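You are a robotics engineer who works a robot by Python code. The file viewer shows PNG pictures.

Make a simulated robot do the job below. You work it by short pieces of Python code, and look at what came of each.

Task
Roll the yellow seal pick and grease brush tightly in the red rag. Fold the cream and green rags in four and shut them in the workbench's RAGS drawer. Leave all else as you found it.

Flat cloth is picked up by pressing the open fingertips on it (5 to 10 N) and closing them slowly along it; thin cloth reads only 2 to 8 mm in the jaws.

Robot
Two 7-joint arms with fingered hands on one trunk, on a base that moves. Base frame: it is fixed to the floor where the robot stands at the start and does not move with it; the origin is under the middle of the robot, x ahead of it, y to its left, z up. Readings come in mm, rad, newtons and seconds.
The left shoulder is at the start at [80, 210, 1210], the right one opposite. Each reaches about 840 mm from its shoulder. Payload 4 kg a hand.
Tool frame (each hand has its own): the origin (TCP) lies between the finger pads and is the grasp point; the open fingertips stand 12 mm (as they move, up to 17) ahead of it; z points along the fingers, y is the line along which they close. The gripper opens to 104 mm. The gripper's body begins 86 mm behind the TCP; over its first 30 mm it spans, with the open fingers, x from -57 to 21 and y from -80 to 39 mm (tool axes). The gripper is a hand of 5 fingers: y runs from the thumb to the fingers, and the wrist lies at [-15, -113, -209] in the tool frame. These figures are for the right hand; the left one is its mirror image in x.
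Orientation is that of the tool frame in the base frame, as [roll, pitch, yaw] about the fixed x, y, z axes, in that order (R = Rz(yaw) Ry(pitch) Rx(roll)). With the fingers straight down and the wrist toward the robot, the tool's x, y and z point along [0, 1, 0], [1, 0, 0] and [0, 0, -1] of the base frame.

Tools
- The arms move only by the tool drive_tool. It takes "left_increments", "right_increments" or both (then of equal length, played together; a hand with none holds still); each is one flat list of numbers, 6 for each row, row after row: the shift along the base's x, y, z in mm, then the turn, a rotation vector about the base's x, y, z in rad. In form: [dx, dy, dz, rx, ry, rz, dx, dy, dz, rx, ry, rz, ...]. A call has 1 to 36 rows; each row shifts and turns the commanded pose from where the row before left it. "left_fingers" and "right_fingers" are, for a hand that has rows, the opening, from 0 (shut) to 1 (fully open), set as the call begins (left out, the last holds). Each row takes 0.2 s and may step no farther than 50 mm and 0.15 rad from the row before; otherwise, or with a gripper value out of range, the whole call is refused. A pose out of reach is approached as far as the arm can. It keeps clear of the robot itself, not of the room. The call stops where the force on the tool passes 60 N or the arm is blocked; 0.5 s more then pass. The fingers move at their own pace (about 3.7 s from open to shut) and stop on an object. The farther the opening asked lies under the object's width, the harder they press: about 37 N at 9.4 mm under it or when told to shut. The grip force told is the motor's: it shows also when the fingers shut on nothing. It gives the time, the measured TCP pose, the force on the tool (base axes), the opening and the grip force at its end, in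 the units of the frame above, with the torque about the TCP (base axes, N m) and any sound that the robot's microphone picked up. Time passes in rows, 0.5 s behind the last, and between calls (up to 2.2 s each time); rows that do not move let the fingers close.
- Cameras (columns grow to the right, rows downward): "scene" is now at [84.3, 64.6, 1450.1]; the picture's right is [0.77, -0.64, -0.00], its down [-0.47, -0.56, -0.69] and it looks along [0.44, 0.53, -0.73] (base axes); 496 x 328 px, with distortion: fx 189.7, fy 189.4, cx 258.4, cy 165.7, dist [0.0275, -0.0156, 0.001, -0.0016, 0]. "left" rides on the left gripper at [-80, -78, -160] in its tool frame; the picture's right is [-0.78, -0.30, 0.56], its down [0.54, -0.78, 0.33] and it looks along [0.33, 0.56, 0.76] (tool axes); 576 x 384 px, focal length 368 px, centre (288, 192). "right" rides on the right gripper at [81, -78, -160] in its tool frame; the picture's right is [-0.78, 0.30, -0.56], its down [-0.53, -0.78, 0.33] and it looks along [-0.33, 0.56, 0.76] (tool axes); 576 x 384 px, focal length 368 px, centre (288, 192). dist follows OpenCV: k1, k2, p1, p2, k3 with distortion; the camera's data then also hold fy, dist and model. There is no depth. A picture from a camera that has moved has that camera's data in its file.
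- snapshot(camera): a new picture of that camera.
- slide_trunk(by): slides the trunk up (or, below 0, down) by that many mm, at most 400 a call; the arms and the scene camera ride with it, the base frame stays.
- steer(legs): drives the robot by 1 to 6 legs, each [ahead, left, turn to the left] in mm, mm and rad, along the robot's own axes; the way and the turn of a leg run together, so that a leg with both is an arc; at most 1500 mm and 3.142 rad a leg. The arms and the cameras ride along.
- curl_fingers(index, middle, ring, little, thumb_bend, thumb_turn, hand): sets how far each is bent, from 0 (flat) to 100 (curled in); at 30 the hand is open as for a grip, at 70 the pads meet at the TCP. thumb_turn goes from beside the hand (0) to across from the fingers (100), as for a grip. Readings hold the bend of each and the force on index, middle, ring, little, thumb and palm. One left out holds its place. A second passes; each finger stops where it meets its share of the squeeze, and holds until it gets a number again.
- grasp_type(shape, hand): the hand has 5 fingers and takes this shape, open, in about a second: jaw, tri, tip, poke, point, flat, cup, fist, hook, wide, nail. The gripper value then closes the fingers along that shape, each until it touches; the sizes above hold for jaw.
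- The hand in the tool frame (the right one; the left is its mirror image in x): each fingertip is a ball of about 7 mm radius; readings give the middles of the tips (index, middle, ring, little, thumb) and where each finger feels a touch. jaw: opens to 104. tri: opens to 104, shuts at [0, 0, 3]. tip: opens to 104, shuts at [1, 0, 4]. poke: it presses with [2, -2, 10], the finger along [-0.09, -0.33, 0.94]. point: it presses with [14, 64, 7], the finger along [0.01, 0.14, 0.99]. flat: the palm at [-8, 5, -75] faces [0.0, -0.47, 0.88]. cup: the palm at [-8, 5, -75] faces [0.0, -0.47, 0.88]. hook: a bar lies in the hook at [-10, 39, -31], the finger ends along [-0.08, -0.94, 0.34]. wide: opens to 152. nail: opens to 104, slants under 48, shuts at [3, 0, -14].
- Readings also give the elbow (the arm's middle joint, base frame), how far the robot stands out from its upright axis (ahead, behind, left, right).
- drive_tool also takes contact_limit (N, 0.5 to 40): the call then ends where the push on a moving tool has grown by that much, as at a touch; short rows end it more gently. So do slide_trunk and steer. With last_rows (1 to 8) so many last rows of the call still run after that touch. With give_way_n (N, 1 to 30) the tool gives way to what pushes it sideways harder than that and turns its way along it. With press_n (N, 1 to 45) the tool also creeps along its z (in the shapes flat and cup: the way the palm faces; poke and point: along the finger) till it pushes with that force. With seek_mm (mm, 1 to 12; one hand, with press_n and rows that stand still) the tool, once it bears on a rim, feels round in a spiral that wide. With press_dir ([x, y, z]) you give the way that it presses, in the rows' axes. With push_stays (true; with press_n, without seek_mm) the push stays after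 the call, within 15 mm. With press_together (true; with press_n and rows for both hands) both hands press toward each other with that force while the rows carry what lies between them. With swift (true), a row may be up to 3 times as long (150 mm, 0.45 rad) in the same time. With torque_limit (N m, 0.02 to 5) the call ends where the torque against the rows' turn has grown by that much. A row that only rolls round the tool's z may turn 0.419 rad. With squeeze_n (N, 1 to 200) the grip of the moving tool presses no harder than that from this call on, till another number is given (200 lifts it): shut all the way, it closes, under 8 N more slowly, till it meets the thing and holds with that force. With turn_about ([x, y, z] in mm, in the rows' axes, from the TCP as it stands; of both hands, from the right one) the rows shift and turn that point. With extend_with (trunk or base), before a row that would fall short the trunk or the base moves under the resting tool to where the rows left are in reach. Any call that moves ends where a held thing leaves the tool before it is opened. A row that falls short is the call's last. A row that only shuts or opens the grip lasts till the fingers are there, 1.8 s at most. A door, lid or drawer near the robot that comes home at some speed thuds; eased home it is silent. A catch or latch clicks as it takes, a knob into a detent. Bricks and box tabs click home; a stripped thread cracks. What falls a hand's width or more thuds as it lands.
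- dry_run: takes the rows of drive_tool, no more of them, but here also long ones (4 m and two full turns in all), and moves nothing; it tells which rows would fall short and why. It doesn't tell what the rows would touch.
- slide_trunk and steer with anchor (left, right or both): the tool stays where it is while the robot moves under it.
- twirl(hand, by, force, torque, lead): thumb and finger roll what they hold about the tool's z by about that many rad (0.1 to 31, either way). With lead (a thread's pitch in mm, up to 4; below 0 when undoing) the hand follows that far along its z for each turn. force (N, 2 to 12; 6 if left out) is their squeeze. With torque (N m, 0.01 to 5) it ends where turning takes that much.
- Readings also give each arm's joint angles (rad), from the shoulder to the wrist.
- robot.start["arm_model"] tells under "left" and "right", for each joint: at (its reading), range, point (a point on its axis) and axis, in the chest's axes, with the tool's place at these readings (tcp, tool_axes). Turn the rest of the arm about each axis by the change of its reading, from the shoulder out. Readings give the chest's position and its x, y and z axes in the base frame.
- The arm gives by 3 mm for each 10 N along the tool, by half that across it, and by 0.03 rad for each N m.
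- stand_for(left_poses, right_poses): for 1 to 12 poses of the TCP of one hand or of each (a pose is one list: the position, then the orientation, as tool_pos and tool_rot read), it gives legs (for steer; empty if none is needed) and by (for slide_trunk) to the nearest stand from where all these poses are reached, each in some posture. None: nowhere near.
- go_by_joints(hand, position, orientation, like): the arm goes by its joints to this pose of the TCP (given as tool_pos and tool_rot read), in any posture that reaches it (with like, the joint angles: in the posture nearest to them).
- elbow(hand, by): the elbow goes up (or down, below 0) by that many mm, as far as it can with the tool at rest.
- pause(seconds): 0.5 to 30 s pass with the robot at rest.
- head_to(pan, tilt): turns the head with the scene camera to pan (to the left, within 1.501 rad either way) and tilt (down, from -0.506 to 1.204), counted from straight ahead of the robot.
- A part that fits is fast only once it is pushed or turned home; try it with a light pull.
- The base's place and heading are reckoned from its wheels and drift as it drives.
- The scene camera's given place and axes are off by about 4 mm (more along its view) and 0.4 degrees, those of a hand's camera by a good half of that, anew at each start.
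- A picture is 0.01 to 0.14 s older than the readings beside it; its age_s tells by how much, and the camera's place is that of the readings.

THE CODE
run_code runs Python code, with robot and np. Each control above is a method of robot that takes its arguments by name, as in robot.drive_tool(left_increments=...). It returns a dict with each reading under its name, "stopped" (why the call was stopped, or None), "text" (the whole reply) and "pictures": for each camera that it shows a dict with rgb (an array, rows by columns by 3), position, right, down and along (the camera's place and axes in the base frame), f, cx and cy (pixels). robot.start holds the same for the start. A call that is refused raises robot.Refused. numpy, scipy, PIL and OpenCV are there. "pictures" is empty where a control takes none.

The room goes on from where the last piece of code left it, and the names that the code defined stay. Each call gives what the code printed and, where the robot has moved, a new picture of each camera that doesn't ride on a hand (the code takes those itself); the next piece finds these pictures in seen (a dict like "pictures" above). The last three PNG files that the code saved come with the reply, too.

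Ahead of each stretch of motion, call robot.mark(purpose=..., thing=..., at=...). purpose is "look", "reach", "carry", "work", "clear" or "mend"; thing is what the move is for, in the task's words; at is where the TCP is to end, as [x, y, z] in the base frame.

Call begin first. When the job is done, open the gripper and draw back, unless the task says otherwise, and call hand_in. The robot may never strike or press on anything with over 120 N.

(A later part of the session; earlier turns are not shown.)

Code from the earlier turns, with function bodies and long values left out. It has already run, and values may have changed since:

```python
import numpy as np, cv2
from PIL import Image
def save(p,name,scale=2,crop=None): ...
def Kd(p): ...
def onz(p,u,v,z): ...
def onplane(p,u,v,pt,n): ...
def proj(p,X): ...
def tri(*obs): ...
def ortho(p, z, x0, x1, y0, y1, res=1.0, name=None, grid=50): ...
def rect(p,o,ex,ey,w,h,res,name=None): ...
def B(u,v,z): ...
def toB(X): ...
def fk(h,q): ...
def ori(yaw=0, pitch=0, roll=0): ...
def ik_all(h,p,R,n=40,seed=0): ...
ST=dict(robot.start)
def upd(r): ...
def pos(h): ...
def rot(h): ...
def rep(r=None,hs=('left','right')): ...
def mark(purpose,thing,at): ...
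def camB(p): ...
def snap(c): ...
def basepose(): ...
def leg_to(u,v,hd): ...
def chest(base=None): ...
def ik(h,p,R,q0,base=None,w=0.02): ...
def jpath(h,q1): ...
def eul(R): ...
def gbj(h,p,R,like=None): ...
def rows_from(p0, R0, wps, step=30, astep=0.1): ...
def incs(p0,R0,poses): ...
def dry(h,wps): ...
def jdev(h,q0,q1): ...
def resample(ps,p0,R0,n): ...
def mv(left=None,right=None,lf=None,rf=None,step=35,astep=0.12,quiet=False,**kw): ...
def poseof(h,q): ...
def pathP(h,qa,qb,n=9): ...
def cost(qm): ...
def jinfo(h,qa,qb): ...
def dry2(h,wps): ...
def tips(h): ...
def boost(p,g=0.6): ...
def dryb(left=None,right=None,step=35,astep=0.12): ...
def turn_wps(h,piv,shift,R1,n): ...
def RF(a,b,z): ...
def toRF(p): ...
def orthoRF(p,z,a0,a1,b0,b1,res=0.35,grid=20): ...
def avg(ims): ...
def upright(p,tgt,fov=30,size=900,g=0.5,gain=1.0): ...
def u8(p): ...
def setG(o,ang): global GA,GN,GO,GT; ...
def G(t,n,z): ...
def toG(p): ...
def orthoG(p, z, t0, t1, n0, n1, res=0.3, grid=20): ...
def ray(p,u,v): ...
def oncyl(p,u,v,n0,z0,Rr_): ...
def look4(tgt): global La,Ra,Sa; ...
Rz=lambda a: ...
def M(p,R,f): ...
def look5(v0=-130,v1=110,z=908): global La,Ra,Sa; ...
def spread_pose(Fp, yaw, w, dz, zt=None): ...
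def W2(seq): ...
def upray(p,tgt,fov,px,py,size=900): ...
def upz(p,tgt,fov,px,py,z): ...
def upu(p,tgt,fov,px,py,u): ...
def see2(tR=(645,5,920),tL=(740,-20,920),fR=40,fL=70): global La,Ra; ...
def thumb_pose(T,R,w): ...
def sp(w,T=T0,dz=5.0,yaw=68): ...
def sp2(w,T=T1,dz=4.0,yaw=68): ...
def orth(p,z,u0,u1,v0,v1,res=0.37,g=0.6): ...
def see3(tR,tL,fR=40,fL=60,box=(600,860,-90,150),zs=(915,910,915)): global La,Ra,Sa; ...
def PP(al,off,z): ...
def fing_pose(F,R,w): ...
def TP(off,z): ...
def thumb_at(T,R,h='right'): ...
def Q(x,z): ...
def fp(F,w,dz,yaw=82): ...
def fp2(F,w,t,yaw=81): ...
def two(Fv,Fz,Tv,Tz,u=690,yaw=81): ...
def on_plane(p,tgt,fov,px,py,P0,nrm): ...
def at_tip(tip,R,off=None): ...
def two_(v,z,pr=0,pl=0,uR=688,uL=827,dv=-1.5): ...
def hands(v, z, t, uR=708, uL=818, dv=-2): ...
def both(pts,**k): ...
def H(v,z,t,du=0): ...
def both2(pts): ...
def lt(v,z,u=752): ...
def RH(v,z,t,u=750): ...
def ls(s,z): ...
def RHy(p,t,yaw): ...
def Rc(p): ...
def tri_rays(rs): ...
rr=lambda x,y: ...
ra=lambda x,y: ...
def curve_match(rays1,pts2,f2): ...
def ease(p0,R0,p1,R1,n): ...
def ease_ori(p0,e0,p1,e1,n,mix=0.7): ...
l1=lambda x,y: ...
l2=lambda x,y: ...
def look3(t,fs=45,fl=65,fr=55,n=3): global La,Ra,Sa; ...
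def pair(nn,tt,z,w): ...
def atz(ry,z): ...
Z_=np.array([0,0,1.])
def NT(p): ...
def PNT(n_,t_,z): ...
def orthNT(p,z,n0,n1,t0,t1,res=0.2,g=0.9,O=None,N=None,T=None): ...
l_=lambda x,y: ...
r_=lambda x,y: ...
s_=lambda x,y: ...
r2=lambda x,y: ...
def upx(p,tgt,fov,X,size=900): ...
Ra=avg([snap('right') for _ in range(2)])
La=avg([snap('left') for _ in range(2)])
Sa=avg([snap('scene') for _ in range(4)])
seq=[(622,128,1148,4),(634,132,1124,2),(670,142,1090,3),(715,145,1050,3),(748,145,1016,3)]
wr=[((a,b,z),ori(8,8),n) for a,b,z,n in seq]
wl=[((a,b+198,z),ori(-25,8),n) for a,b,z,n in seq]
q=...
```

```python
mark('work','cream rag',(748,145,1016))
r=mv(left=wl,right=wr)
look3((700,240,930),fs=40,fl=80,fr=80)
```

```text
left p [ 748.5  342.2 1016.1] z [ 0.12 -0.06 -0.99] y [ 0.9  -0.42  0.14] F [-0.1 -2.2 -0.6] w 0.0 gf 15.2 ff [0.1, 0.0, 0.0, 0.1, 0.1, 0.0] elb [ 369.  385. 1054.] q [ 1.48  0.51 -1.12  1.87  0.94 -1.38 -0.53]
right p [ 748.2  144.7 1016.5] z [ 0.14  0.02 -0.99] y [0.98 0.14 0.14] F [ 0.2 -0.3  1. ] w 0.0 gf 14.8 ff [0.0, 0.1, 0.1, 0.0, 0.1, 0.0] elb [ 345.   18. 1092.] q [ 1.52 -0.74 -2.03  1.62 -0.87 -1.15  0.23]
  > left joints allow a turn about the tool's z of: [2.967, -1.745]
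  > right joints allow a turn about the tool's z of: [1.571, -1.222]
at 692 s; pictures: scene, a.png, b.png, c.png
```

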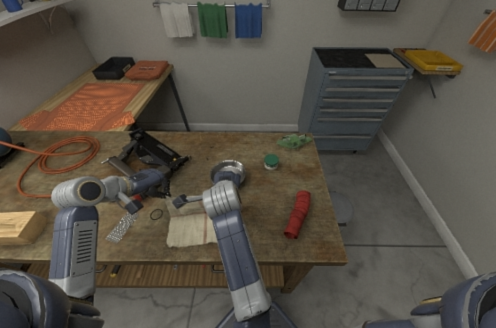

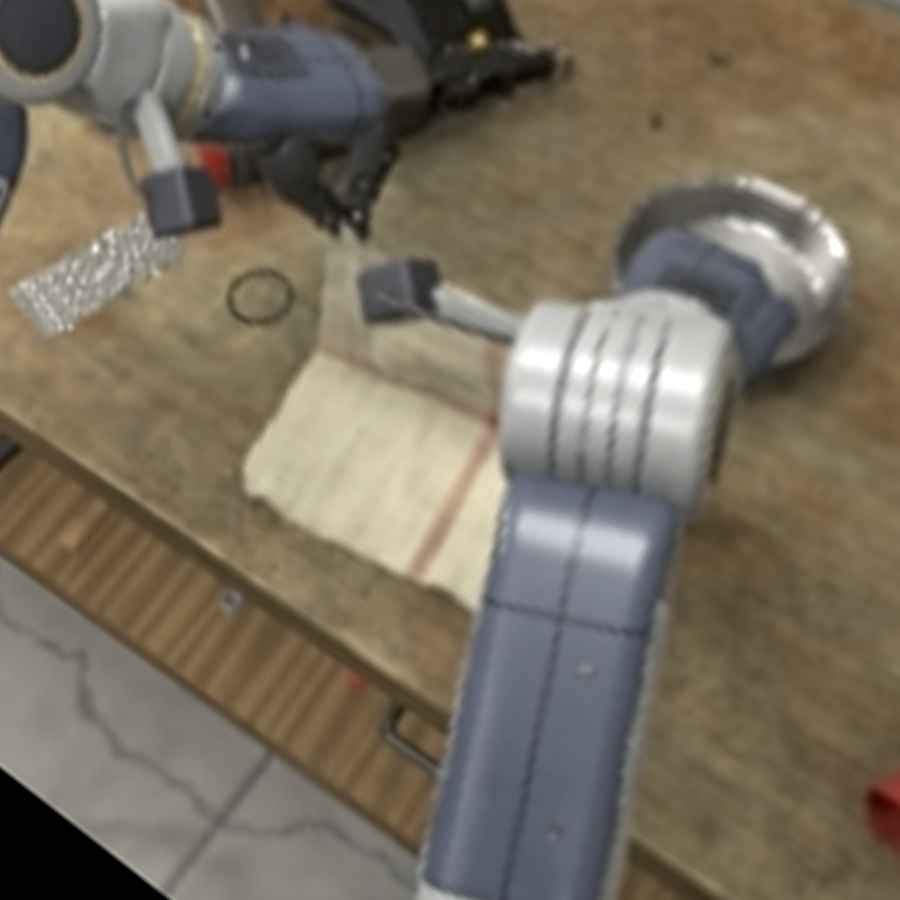

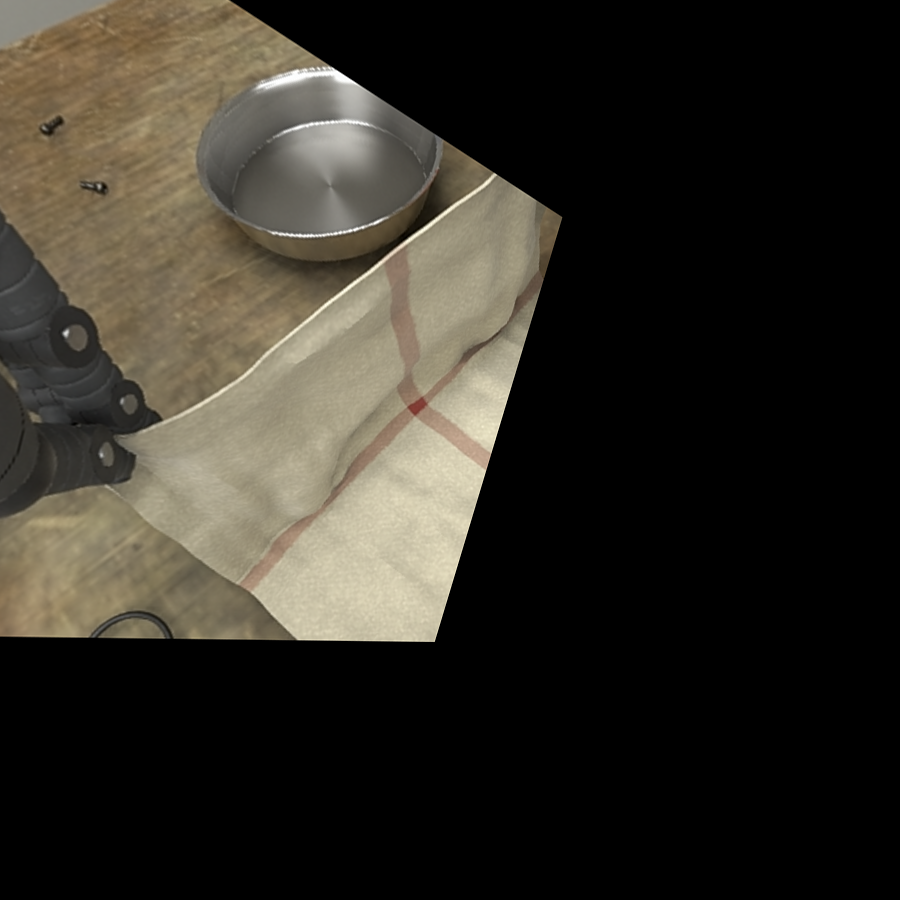

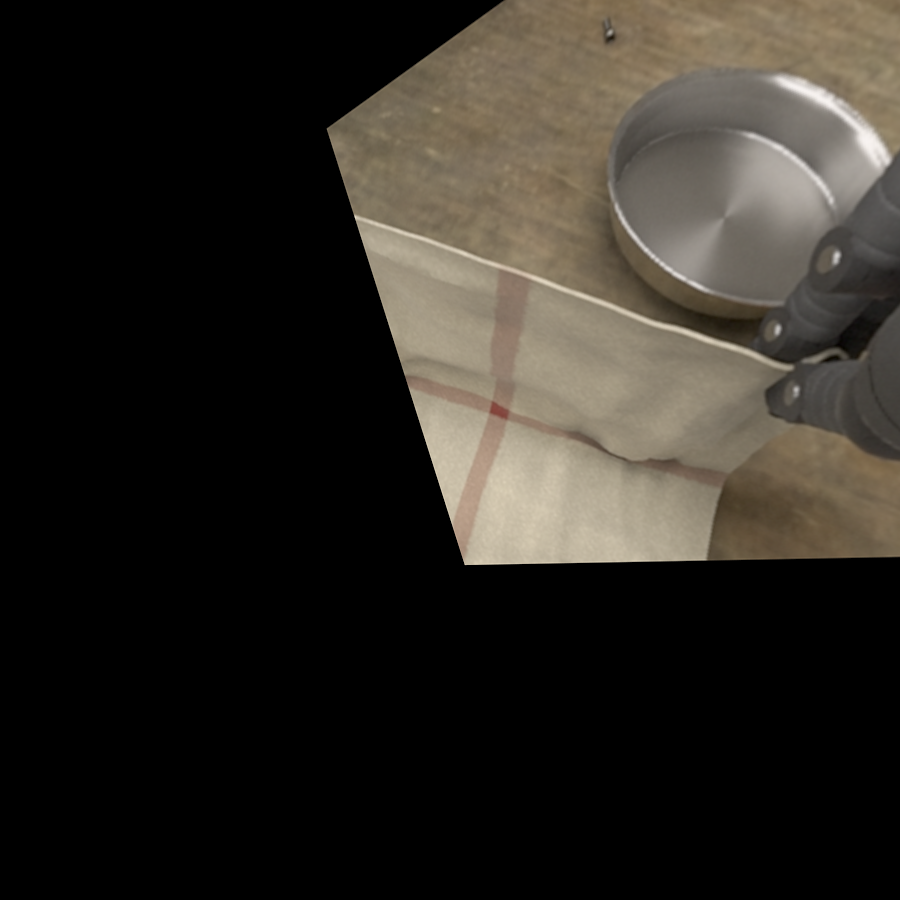

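```python
s_=lambda x,y: upray(Sa,(700,240,930),40,x,y)
print('B',atz(s_(246,490),902),'stripe',atz(s_(412,580),902),'edge',atz(s_(470,607),902))
mark('work','cream rag',(680,143,982))
seq=[(718,144,1004,2),(682,143,982,2)]
wr=[((a,b,z),ori(8,10),n) for a,b,z,n in seq]; wl=[((a,b+198,z),ori(-25,10),n) for a,b,z,n in seq]
r=mv(left=wl,right=wr)
Ra=avg([snap('right') for _ in range(3)]); La=avg([snap('left') for _ in range(3)]); Sa=avg([snap('scene') for _ in range(6)])
Image.fromarray(orth(Ra,902,590,790,100,380,res=0.3,g=0.9)).save('a.png')
Image.fromarray(orth(La,902,590,790,100,380,res=0.3,g=0.9)).save('b.png')
```

```text
B [620.9 333.8 902. ] stripe [629.5 217.8 902. ] edge [634.7 180.9 902. ]
left p [680.8 340.5 982.4] z [ 0.16 -0.07 -0.98] y [ 0.89 -0.41  0.18] F [ 0.1 -1.1  0.2] w 0.0 gf 15.2 ff [0.1, 0.0, 0.0, 0.0, 0.0, 0.0] elb [ 358.  239. 1021.] q [ 1.77  0.03 -1.02  2.    0.77 -1.61 -0.99]
right p [681.7 142.1 982.2] z [ 0.17  0.03 -0.98] y [0.98 0.13 0.18] F [0.1 3.1 0. ] w 0.0 gf 15.0 ff [0.1, 0.0, 0.0, 0.1, 0.0, 0.1] elb [ 301.  -47. 1059.] q [ 1.18 -0.53 -1.92  1.73 -0.91 -1.15  0.51]
  > left joints allow a turn about the tool's z of: [3.316, -0.698]
  > right joints allow a turn about the tool's z of: [2.269, -2.094]
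at 693 s; pictures: scene, a.png, b.png
```

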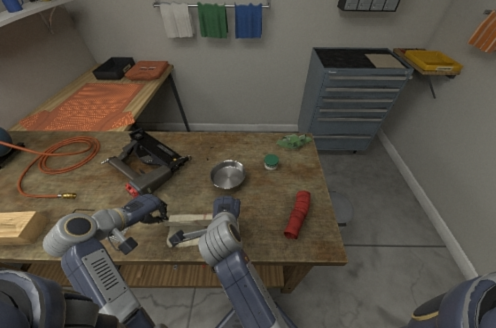

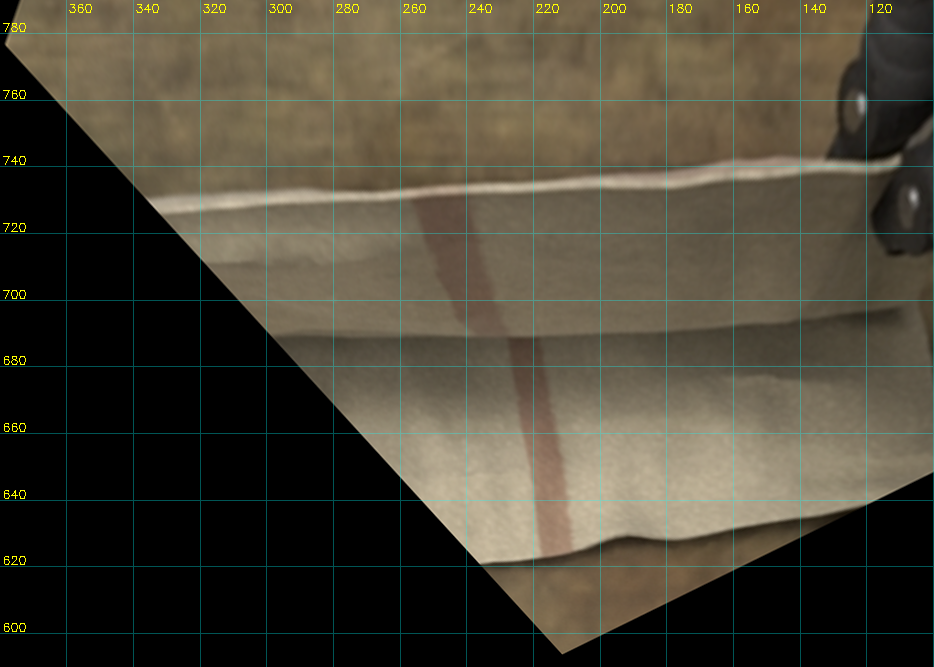

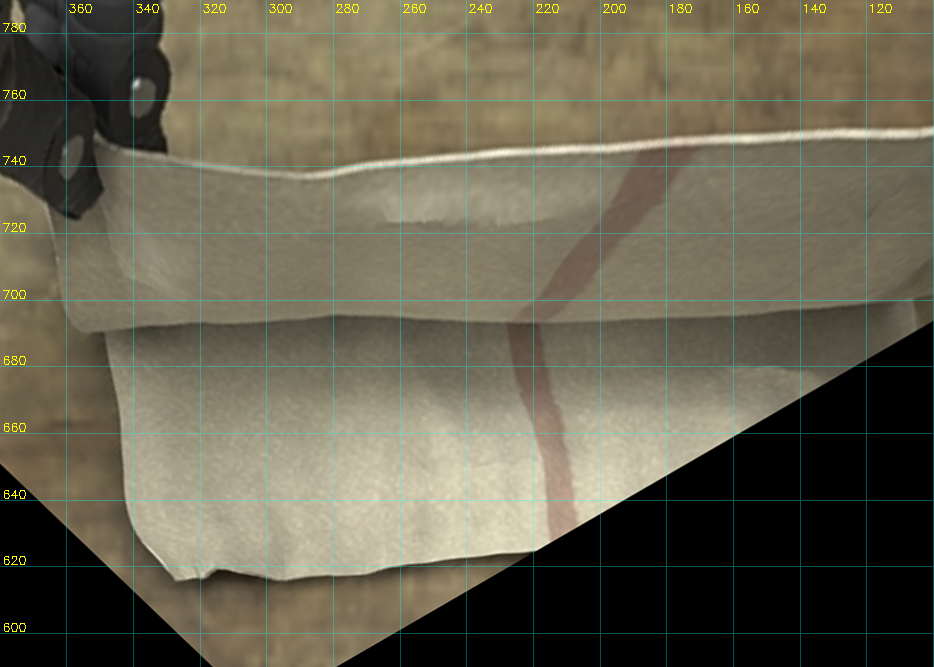

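```python
wr=[((664,132,957),ori(12,13),2),((653,126,936),ori(14,15),2),((651,125,926),ori(14,16),1)]
wl=[((650,329,957),ori(-20,13),2),((633,323,936),ori(-17,15),2),((629,322,926),ori(-16,16),1)]
dryb(left=wl,right=wr)
```

```text
5 ['every row is in reach']
at 693 s; pictures: scene
```

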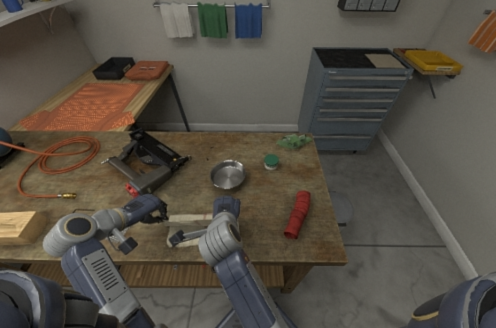

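```python
mark('work','cream rag',(651,125,926))
r=mv(left=wl,right=wr)
Ra=avg([snap('right') for _ in range(3)]); La=avg([snap('left') for _ in range(3)]); Sa=avg([snap('scene') for _ in range(6)])
Image.fromarray(upright(Ra,(665,150,910),55,900,0.9)).save('a.png')
Image.fromarray(upright(La,(650,290,910),55,900,0.9)).save('b.png')
Image.fromarray(np.vstack([orth(Ra,902,590,790,70,380,res=0.33,g=0.9),orth(La,902,590,790,70,380,res=0.33,g=0.9)])).save('c.png')
```

```text
left p [630.  321.8 925.8] z [ 0.26 -0.08 -0.96] y [ 0.92 -0.27  0.27] F [-1.9  1.1  1. ] w 0.0 gf 15.4 ff [0.0, 0.1, 0.0, 0.0, 0.0, 0.1] elb [ 365.  107. 1054.] q [ 1.56 -0.41 -0.43  2.03  0.75 -1.54 -1.44]
right p [650.9 124.9 926.2] z [ 0.26  0.06 -0.96] y [0.93 0.24 0.27] F [-0.1 -0.8  1.7] w 0.0 gf 15.0 ff [0.0, 0.1, 0.1, 0.0, 0.0, 0.1] elb [ 360. -189. 1021.] q [ 0.67 -0.02 -1.77  1.76 -0.73 -1.16  0.93]
  > left joints allow a turn about the tool's z of: [4.538, -0.349]
  > right joints allow a turn about the tool's z of: [0.349, -1.571]
at 695 s; pictures: scene, a.png, b.png, c.png
```

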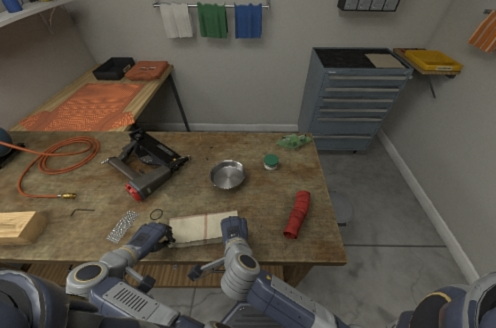

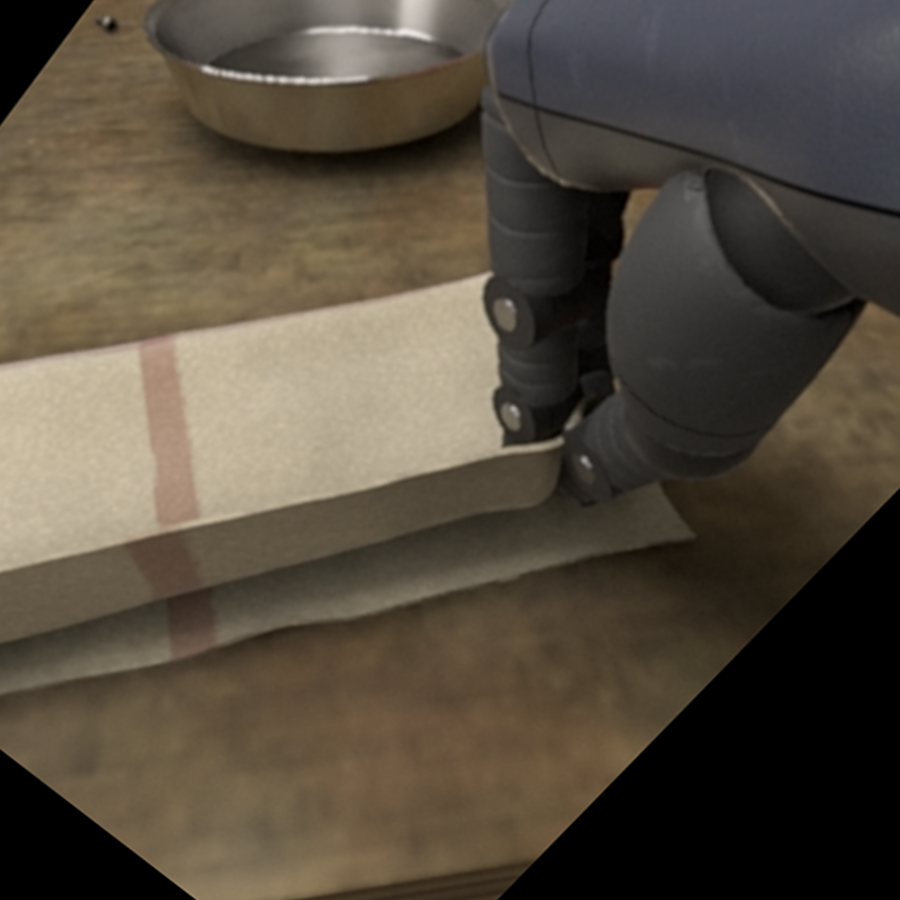

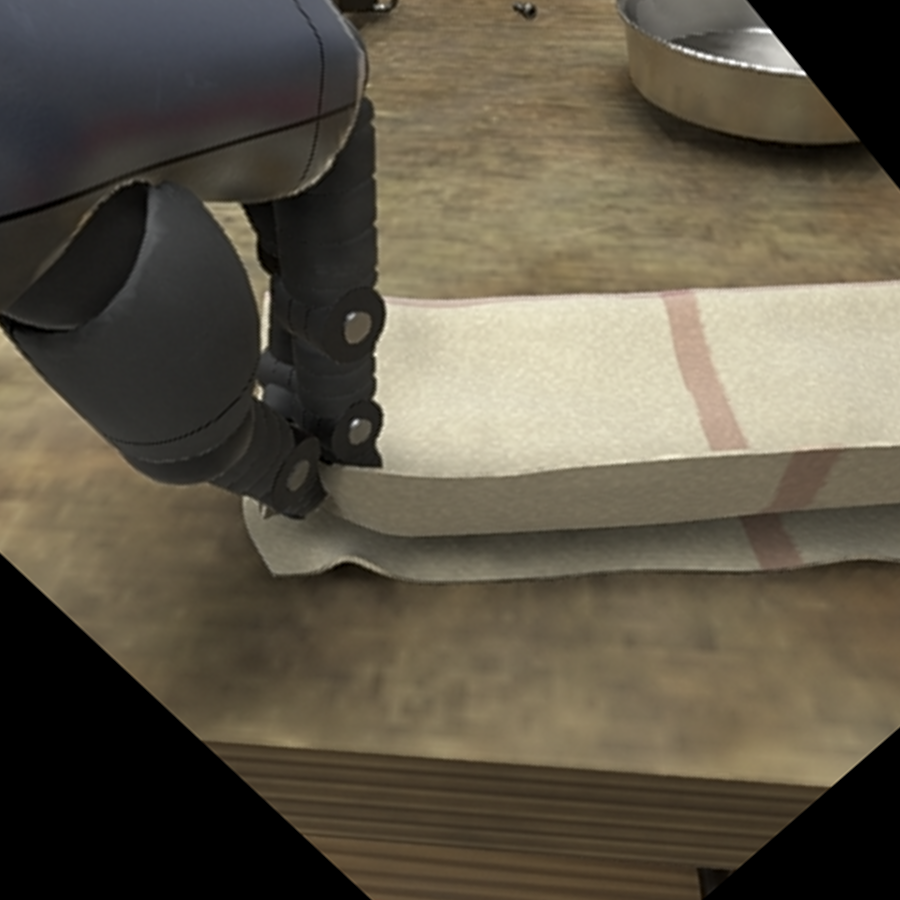

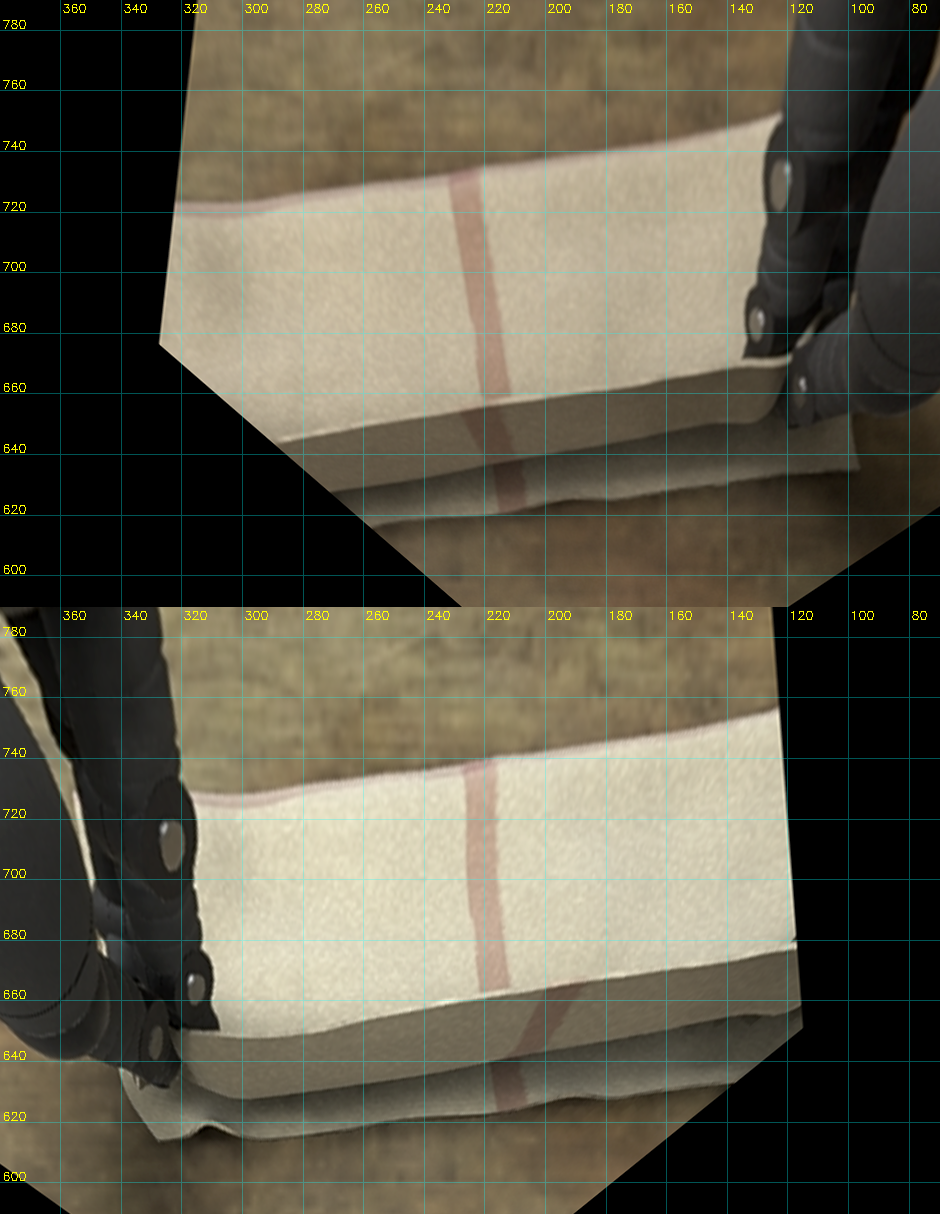

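```python
pr=pos('right'); pl=pos('left')
wr=[(pr+np.array([-2,-3,-4]),ori(14,10),1),(None,None,2),(pr+np.array([-16,-5,-5]),ori(16,6),3),(pr+np.array([-14,-12,25]),ori(20,6),2)]
wl=[(pl+np.array([-2,-3,-4]),ori(-16,10),1),(None,None,2),(pl+np.array([-16,-3,-5]),ori(-18,6),3),(pl+np.array([-14,4,25]),ori(-22,6),2)]
dryb(left=wl,right=wr)
mark('clear','cream rag',tuple(wr[-1][0]))
r=mv(left=wl,right=wr,lf=0.16,rf=0.16)
Ra=avg([snap('right') for _ in range(3)]); La=avg([snap('left') for _ in range(3)]); Sa=avg([snap('scene') for _ in range(6)])
Image.fromarray(upright(Ra,(665,150,910),55,900,0.9)).save('a.png')
Image.fromarray(upright(La,(650,290,910),55,900,0.9)).save('b.png')
Image.fromarray(np.vstack([orth(Ra,903,590,790,70,380,res=0.33,g=0.9),orth(La,903,590,790,70,380,res=0.33,g=0.9)])).save('c.png')
```

```text
8 ['every row is in reach']
left p [615.9 326.5 951.1] z [ 0.1  -0.04 -0.99] y [ 0.92 -0.37  0.1 ] F [0.4 0.3 2.2] w 17.2 gf 0.2 ff [0.0, 0.1, 0.0, 0.0, 0.0, 0.1] elb [ 355.  147. 1037.] q [ 1.48 -0.28 -0.51  2.13  0.61 -1.7  -1.25]
right p [636.5 114.  950.9] z [ 0.1   0.04 -0.99] y [0.93 0.34 0.11] F [0.3 1.2 0.1] w 17.2 gf 0.0 ff [0.1, 0.0, 0.0, 0.0, 0.1, 0.1] elb [ 323. -147. 1026.] q [ 0.86 -0.2  -1.75  1.89 -0.54 -1.24  0.48]
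  > left joints allow a turn about the tool's z of: [0.698, -0.698]
  > right joints allow a turn about the tool's z of: [0.349, -1.92]
at 697 s; pictures: scene, a.png, b.png, c.png
```

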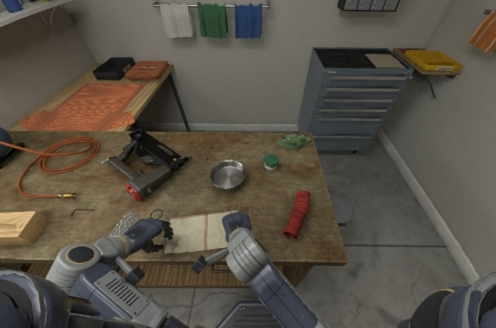

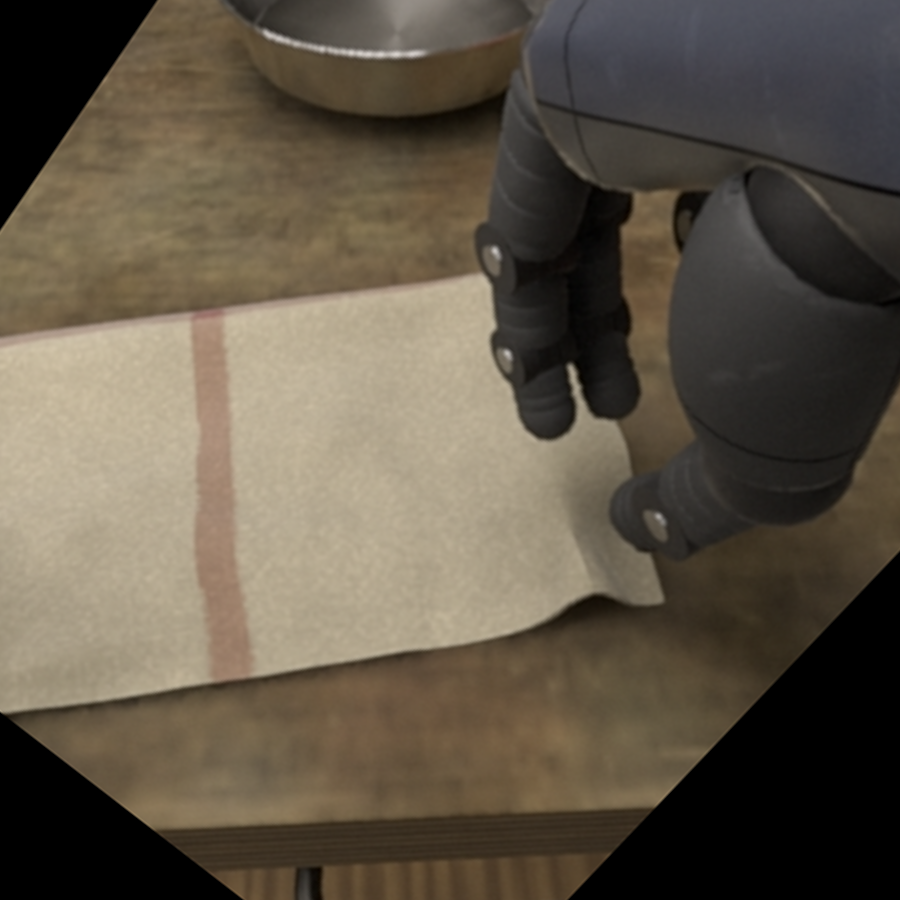

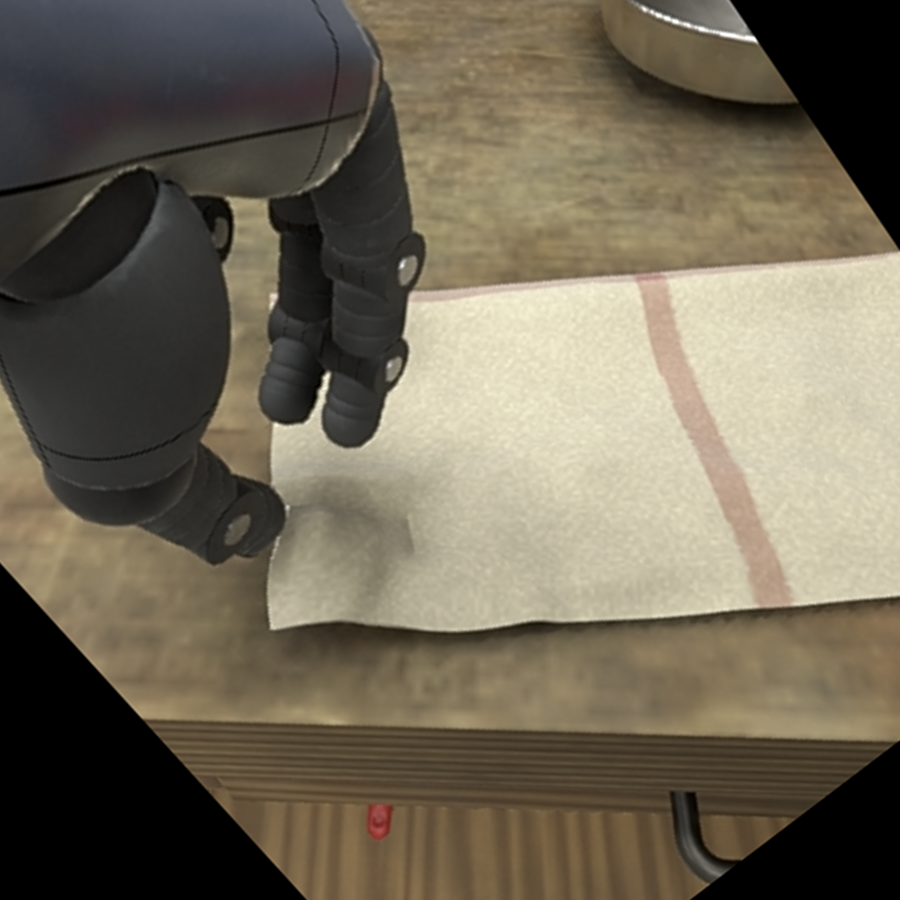

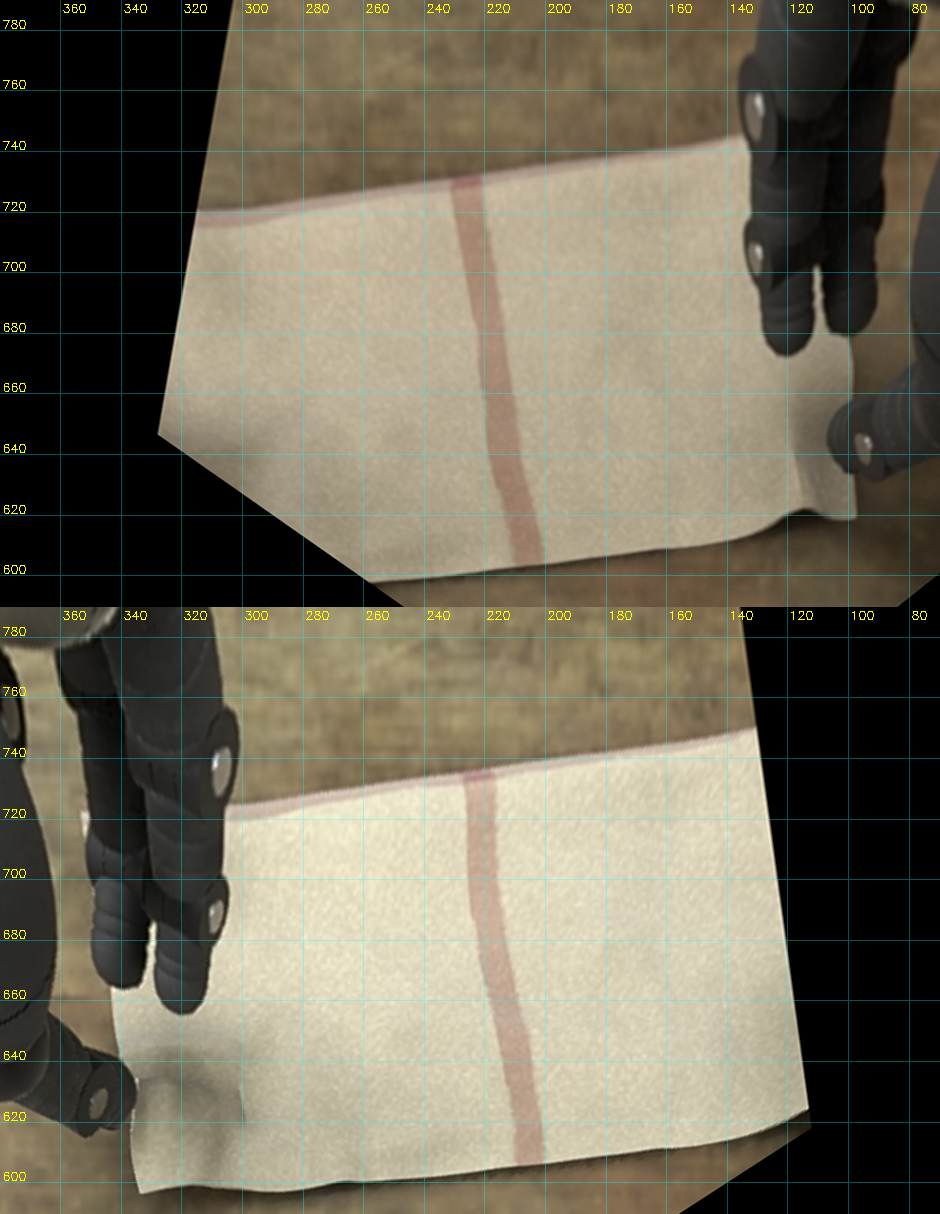

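```python
th=np.radians(6); N_=np.array([np.cos(th),np.sin(th),0]); T_=np.array([-np.sin(th),np.cos(th),0])
Cc=np.array([635,97,0.])
for nm,(hn,hf) in (('right near',('right','left')),('left near',('left','right'))):
  for sp2 in (90,100):
    Pn=PNT(14,32,955); Pf=PNT(14+sp2,32,955)
    Rr=ori(96,0.6,0); Rl=ori(-84,0.6,0)
    Pr,Pl=(Pn,Pf) if hn=='right' else (Pf,Pn)
    wr=[(Pr+np.array([0,-10,15]),Rr,13),(Pr,Rr,2),(Pr-42*Z_,Rr,2)]
    wl=[((700,300,990),ori(-55,3),7),(Pl+np.array([0,25,15]),Rl,6),(Pl,Rl,2),(Pl-42*Z_,Rl,2)]
    print(nm,sp2); dryb(left=wl,right=wr)
```

```text
right near 90
17 ['every row is in reach']
right near 100
17 ['every row is in reach']
left near 90
17 ['right hand would fall short: row 12, 13 (row 12: joint 1 at its end (1 is at the shoulder); short by 8.0 mm and 0.087 rad; another posture of the arm reaches the last pose; with extend_with the robot looks for a place from which the rows are in reach)']
left near 100
17 ['right hand would fall short: row 11, 12, 13 (row 11: joint 1 at its end (1 is at the shoulder); short by 4.0 mm and 0.035 rad; another posture of the arm reaches the last pose; with extend_with the robot looks for a place from which the rows are in reach)']
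at 697 s; pictures: scene
```

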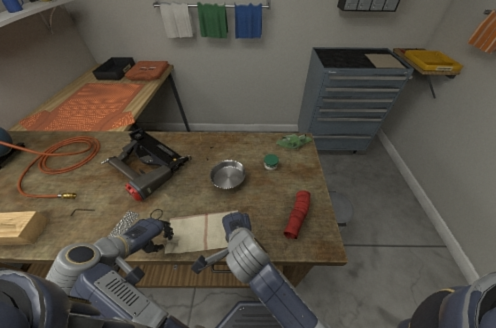

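```python
Pr=PNT(14,32,955); Pl=PNT(106,32,955)
wr=[(Pr+np.array([0,-10,15]),Rr,13),(Pr,Rr,2)]
wl=[((700,300,990),ori(-55,3),7),(Pl+np.array([0,25,15]),Rl,6),(Pl,Rl,2)]
mark('reach','cream rag',tuple(PNT(14,32,913)))
r=mv(left=wl,right=wr,lf=0.33,rf=0.33)
Ra=avg([snap('right') for _ in range(4)]); La=avg([snap('left') for _ in range(3)]); Sa=avg([snap('scene') for _ in range(6)])
Image.fromarray(upright(Ra,(680,115,905),50,900,0.9)).save('a.png')
Image.fromarray(upright(La,(700,125,905),55,900,0.9)).save('b.png')
Image.fromarray(np.hstack([orthNT(Ra,903,-40,140,-30,130,0.25),orthNT(La,903,-40,140,-30,130,0.25)])).save('c.png')
print([NT(t) for t in tips('right')[[0,1,4]]],[NT(t) for t in tips('left')[[0,1,4]]])
```

```text
left p [737.  139.7 955.2] z [-0.   -0.02 -1.  ] y [ 0.11 -0.99  0.02] F [-2.4 -0.4  0.8] w 34.2 gf 0.0 ff [0.0, 0.0, 0.1, 0.0, 0.0, 0.0] elb [ 472.  349. 1057.] q [ 0.7   0.53 -0.94  1.57  1.04 -1.57 -1.06]
right p [646.3 129.1 955.4] z [ 0.    0.01 -1.  ] y [-0.1   0.99  0.01] F [ 1.1 -0.1  0.8] w 34.4 gf 0.1 ff [0.0, 0.0, 0.0, 0.0, 0.0, 0.0] elb [ 383.   -1. 1076.] q [ 1.73 -0.64 -1.92  1.62  0.06 -1.76 -1.44]
  > left joints allow a turn about the tool's z of: [2.443, -1.745]
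  > right joints allow a turn about the tool's z of: [0.873, -0.524]
[array([  6.4,  55.2, 951.1]), array([ 22.7,  54.5, 952.2]), array([ 14.6,   6. , 952.3])] [array([ 97.6,   7.9, 951.9]), array([113.9,   8.3, 951.3]), array([105.2,  57.1, 951.6])]
at 701 s; pictures: scene, a.png, b.png, c.png
```

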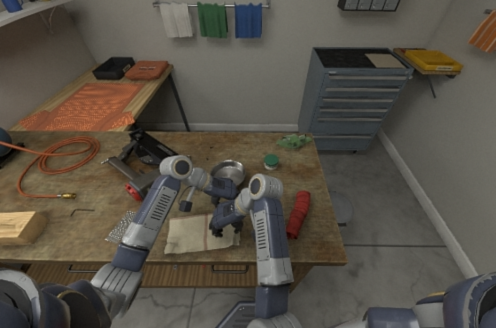

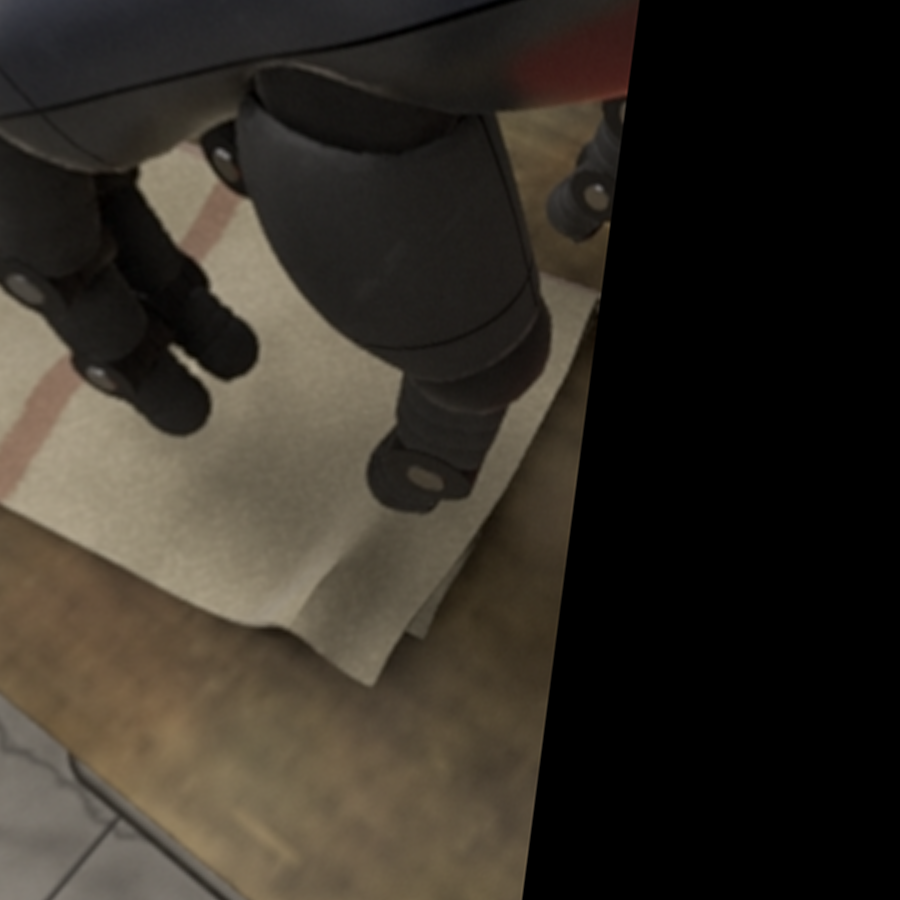

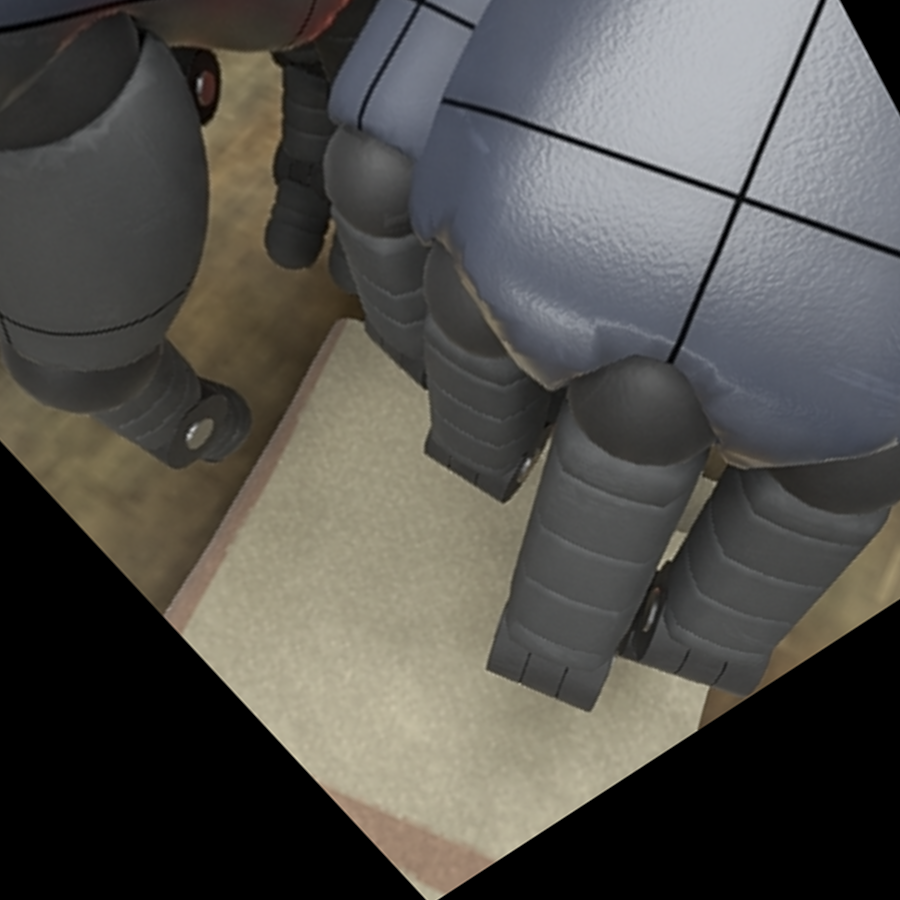

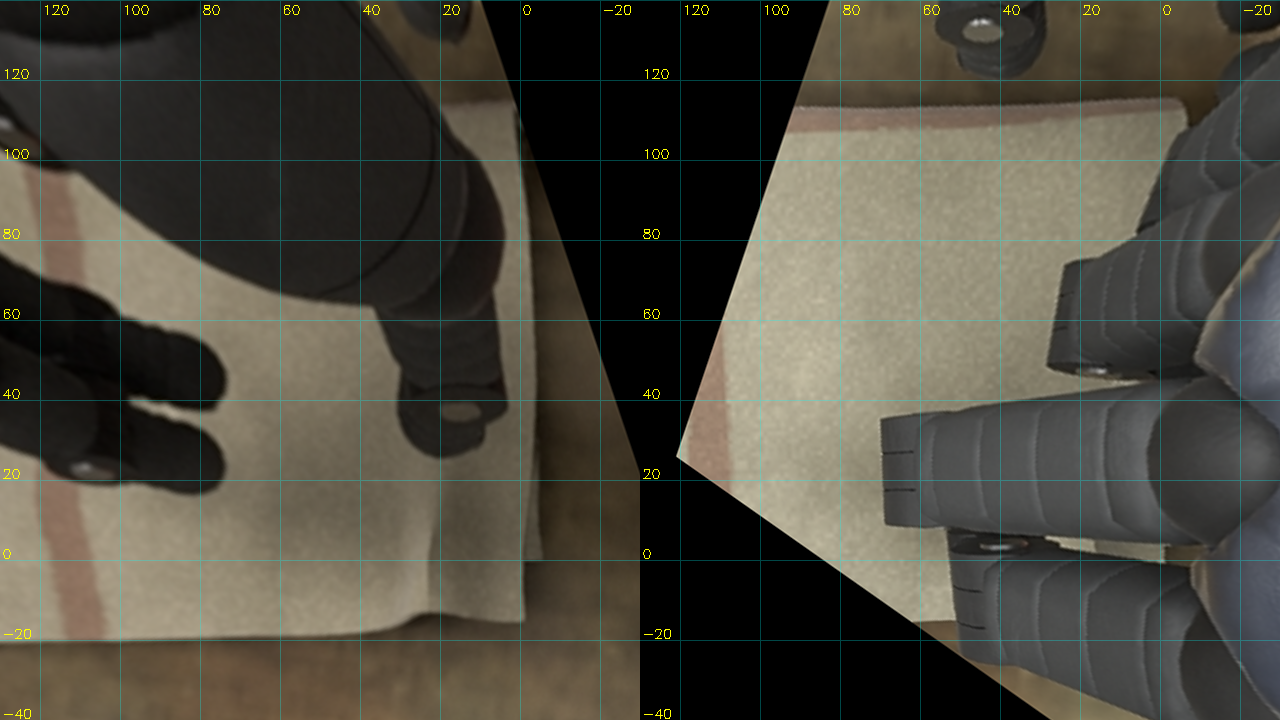

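```python
wr=[(PNT(13,32.5,925),Rr,2),(PNT(13,32.5,914),Rr,3)]; wl=[(PNT(102,31.5,925),Rl,2),(PNT(102,31.5,914),Rl,3)]
dryb(left=wl,right=wr)
r=mv(left=wl,right=wr,contact_limit=9)
print([NT(t) for t in tips('right')[[0,1,4]]],[NT(t) for t in tips('left')[[0,1,4]]])
print(toB(ST['right_moment']),toB(ST['left_moment']))
Ra=avg([snap('right') for _ in range(4)]); La=avg([snap('left') for _ in range(3)])
Image.fromarray(upright(Ra,(670,125,905),50,900,0.7)).save('a.png')
Image.fromarray(upright(La,(725,135,905),50,900,0.9)).save('b.png')
```

```text
5 ['every row is in reach']
left p [732.6 138.7 914.2] z [-0.   -0.01 -1.  ] y [ 0.11 -0.99  0.01] F [-1.4  0.2  0.2] w 34.2 gf 0.1 ff [0.1, 0.1, 0.0, 0.1, 0.0, 0.0] elb [ 455.  339. 1047.] q [ 0.72  0.46 -0.96  1.5   0.98 -1.51 -1.16]
right p [644.8 131.2 914.2] z [-0.01  0.01 -1.  ] y [-0.1   0.99  0.01] F [ 0.7 -1.2  4.2] w 34.4 gf 0.1 ff [0.0, 0.1, 0.0, 0.1, 0.0, 0.1] elb [ 377.  -12. 1068.] q [ 1.71 -0.59 -1.86  1.53  0.1  -1.66 -1.47]
  > left joints allow a turn about the tool's z of: [2.443, -1.745]
  > right joints allow a turn about the tool's z of: [0.873, -0.524]
[array([  5.1,  57.5, 910. ]), array([ 21.4,  56.8, 911. ]), array([ 13.3,   8.3, 911.1])] [array([ 93.2,   7.4, 910.7]), array([109.5,   7.7, 910.1]), array([100.8,  56.5, 910.8])]
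[-0.062 -0.018  0.1  ] [-0.24  -0.214  0.06 ]
at 704 s; pictures: scene, a.png, b.png
```

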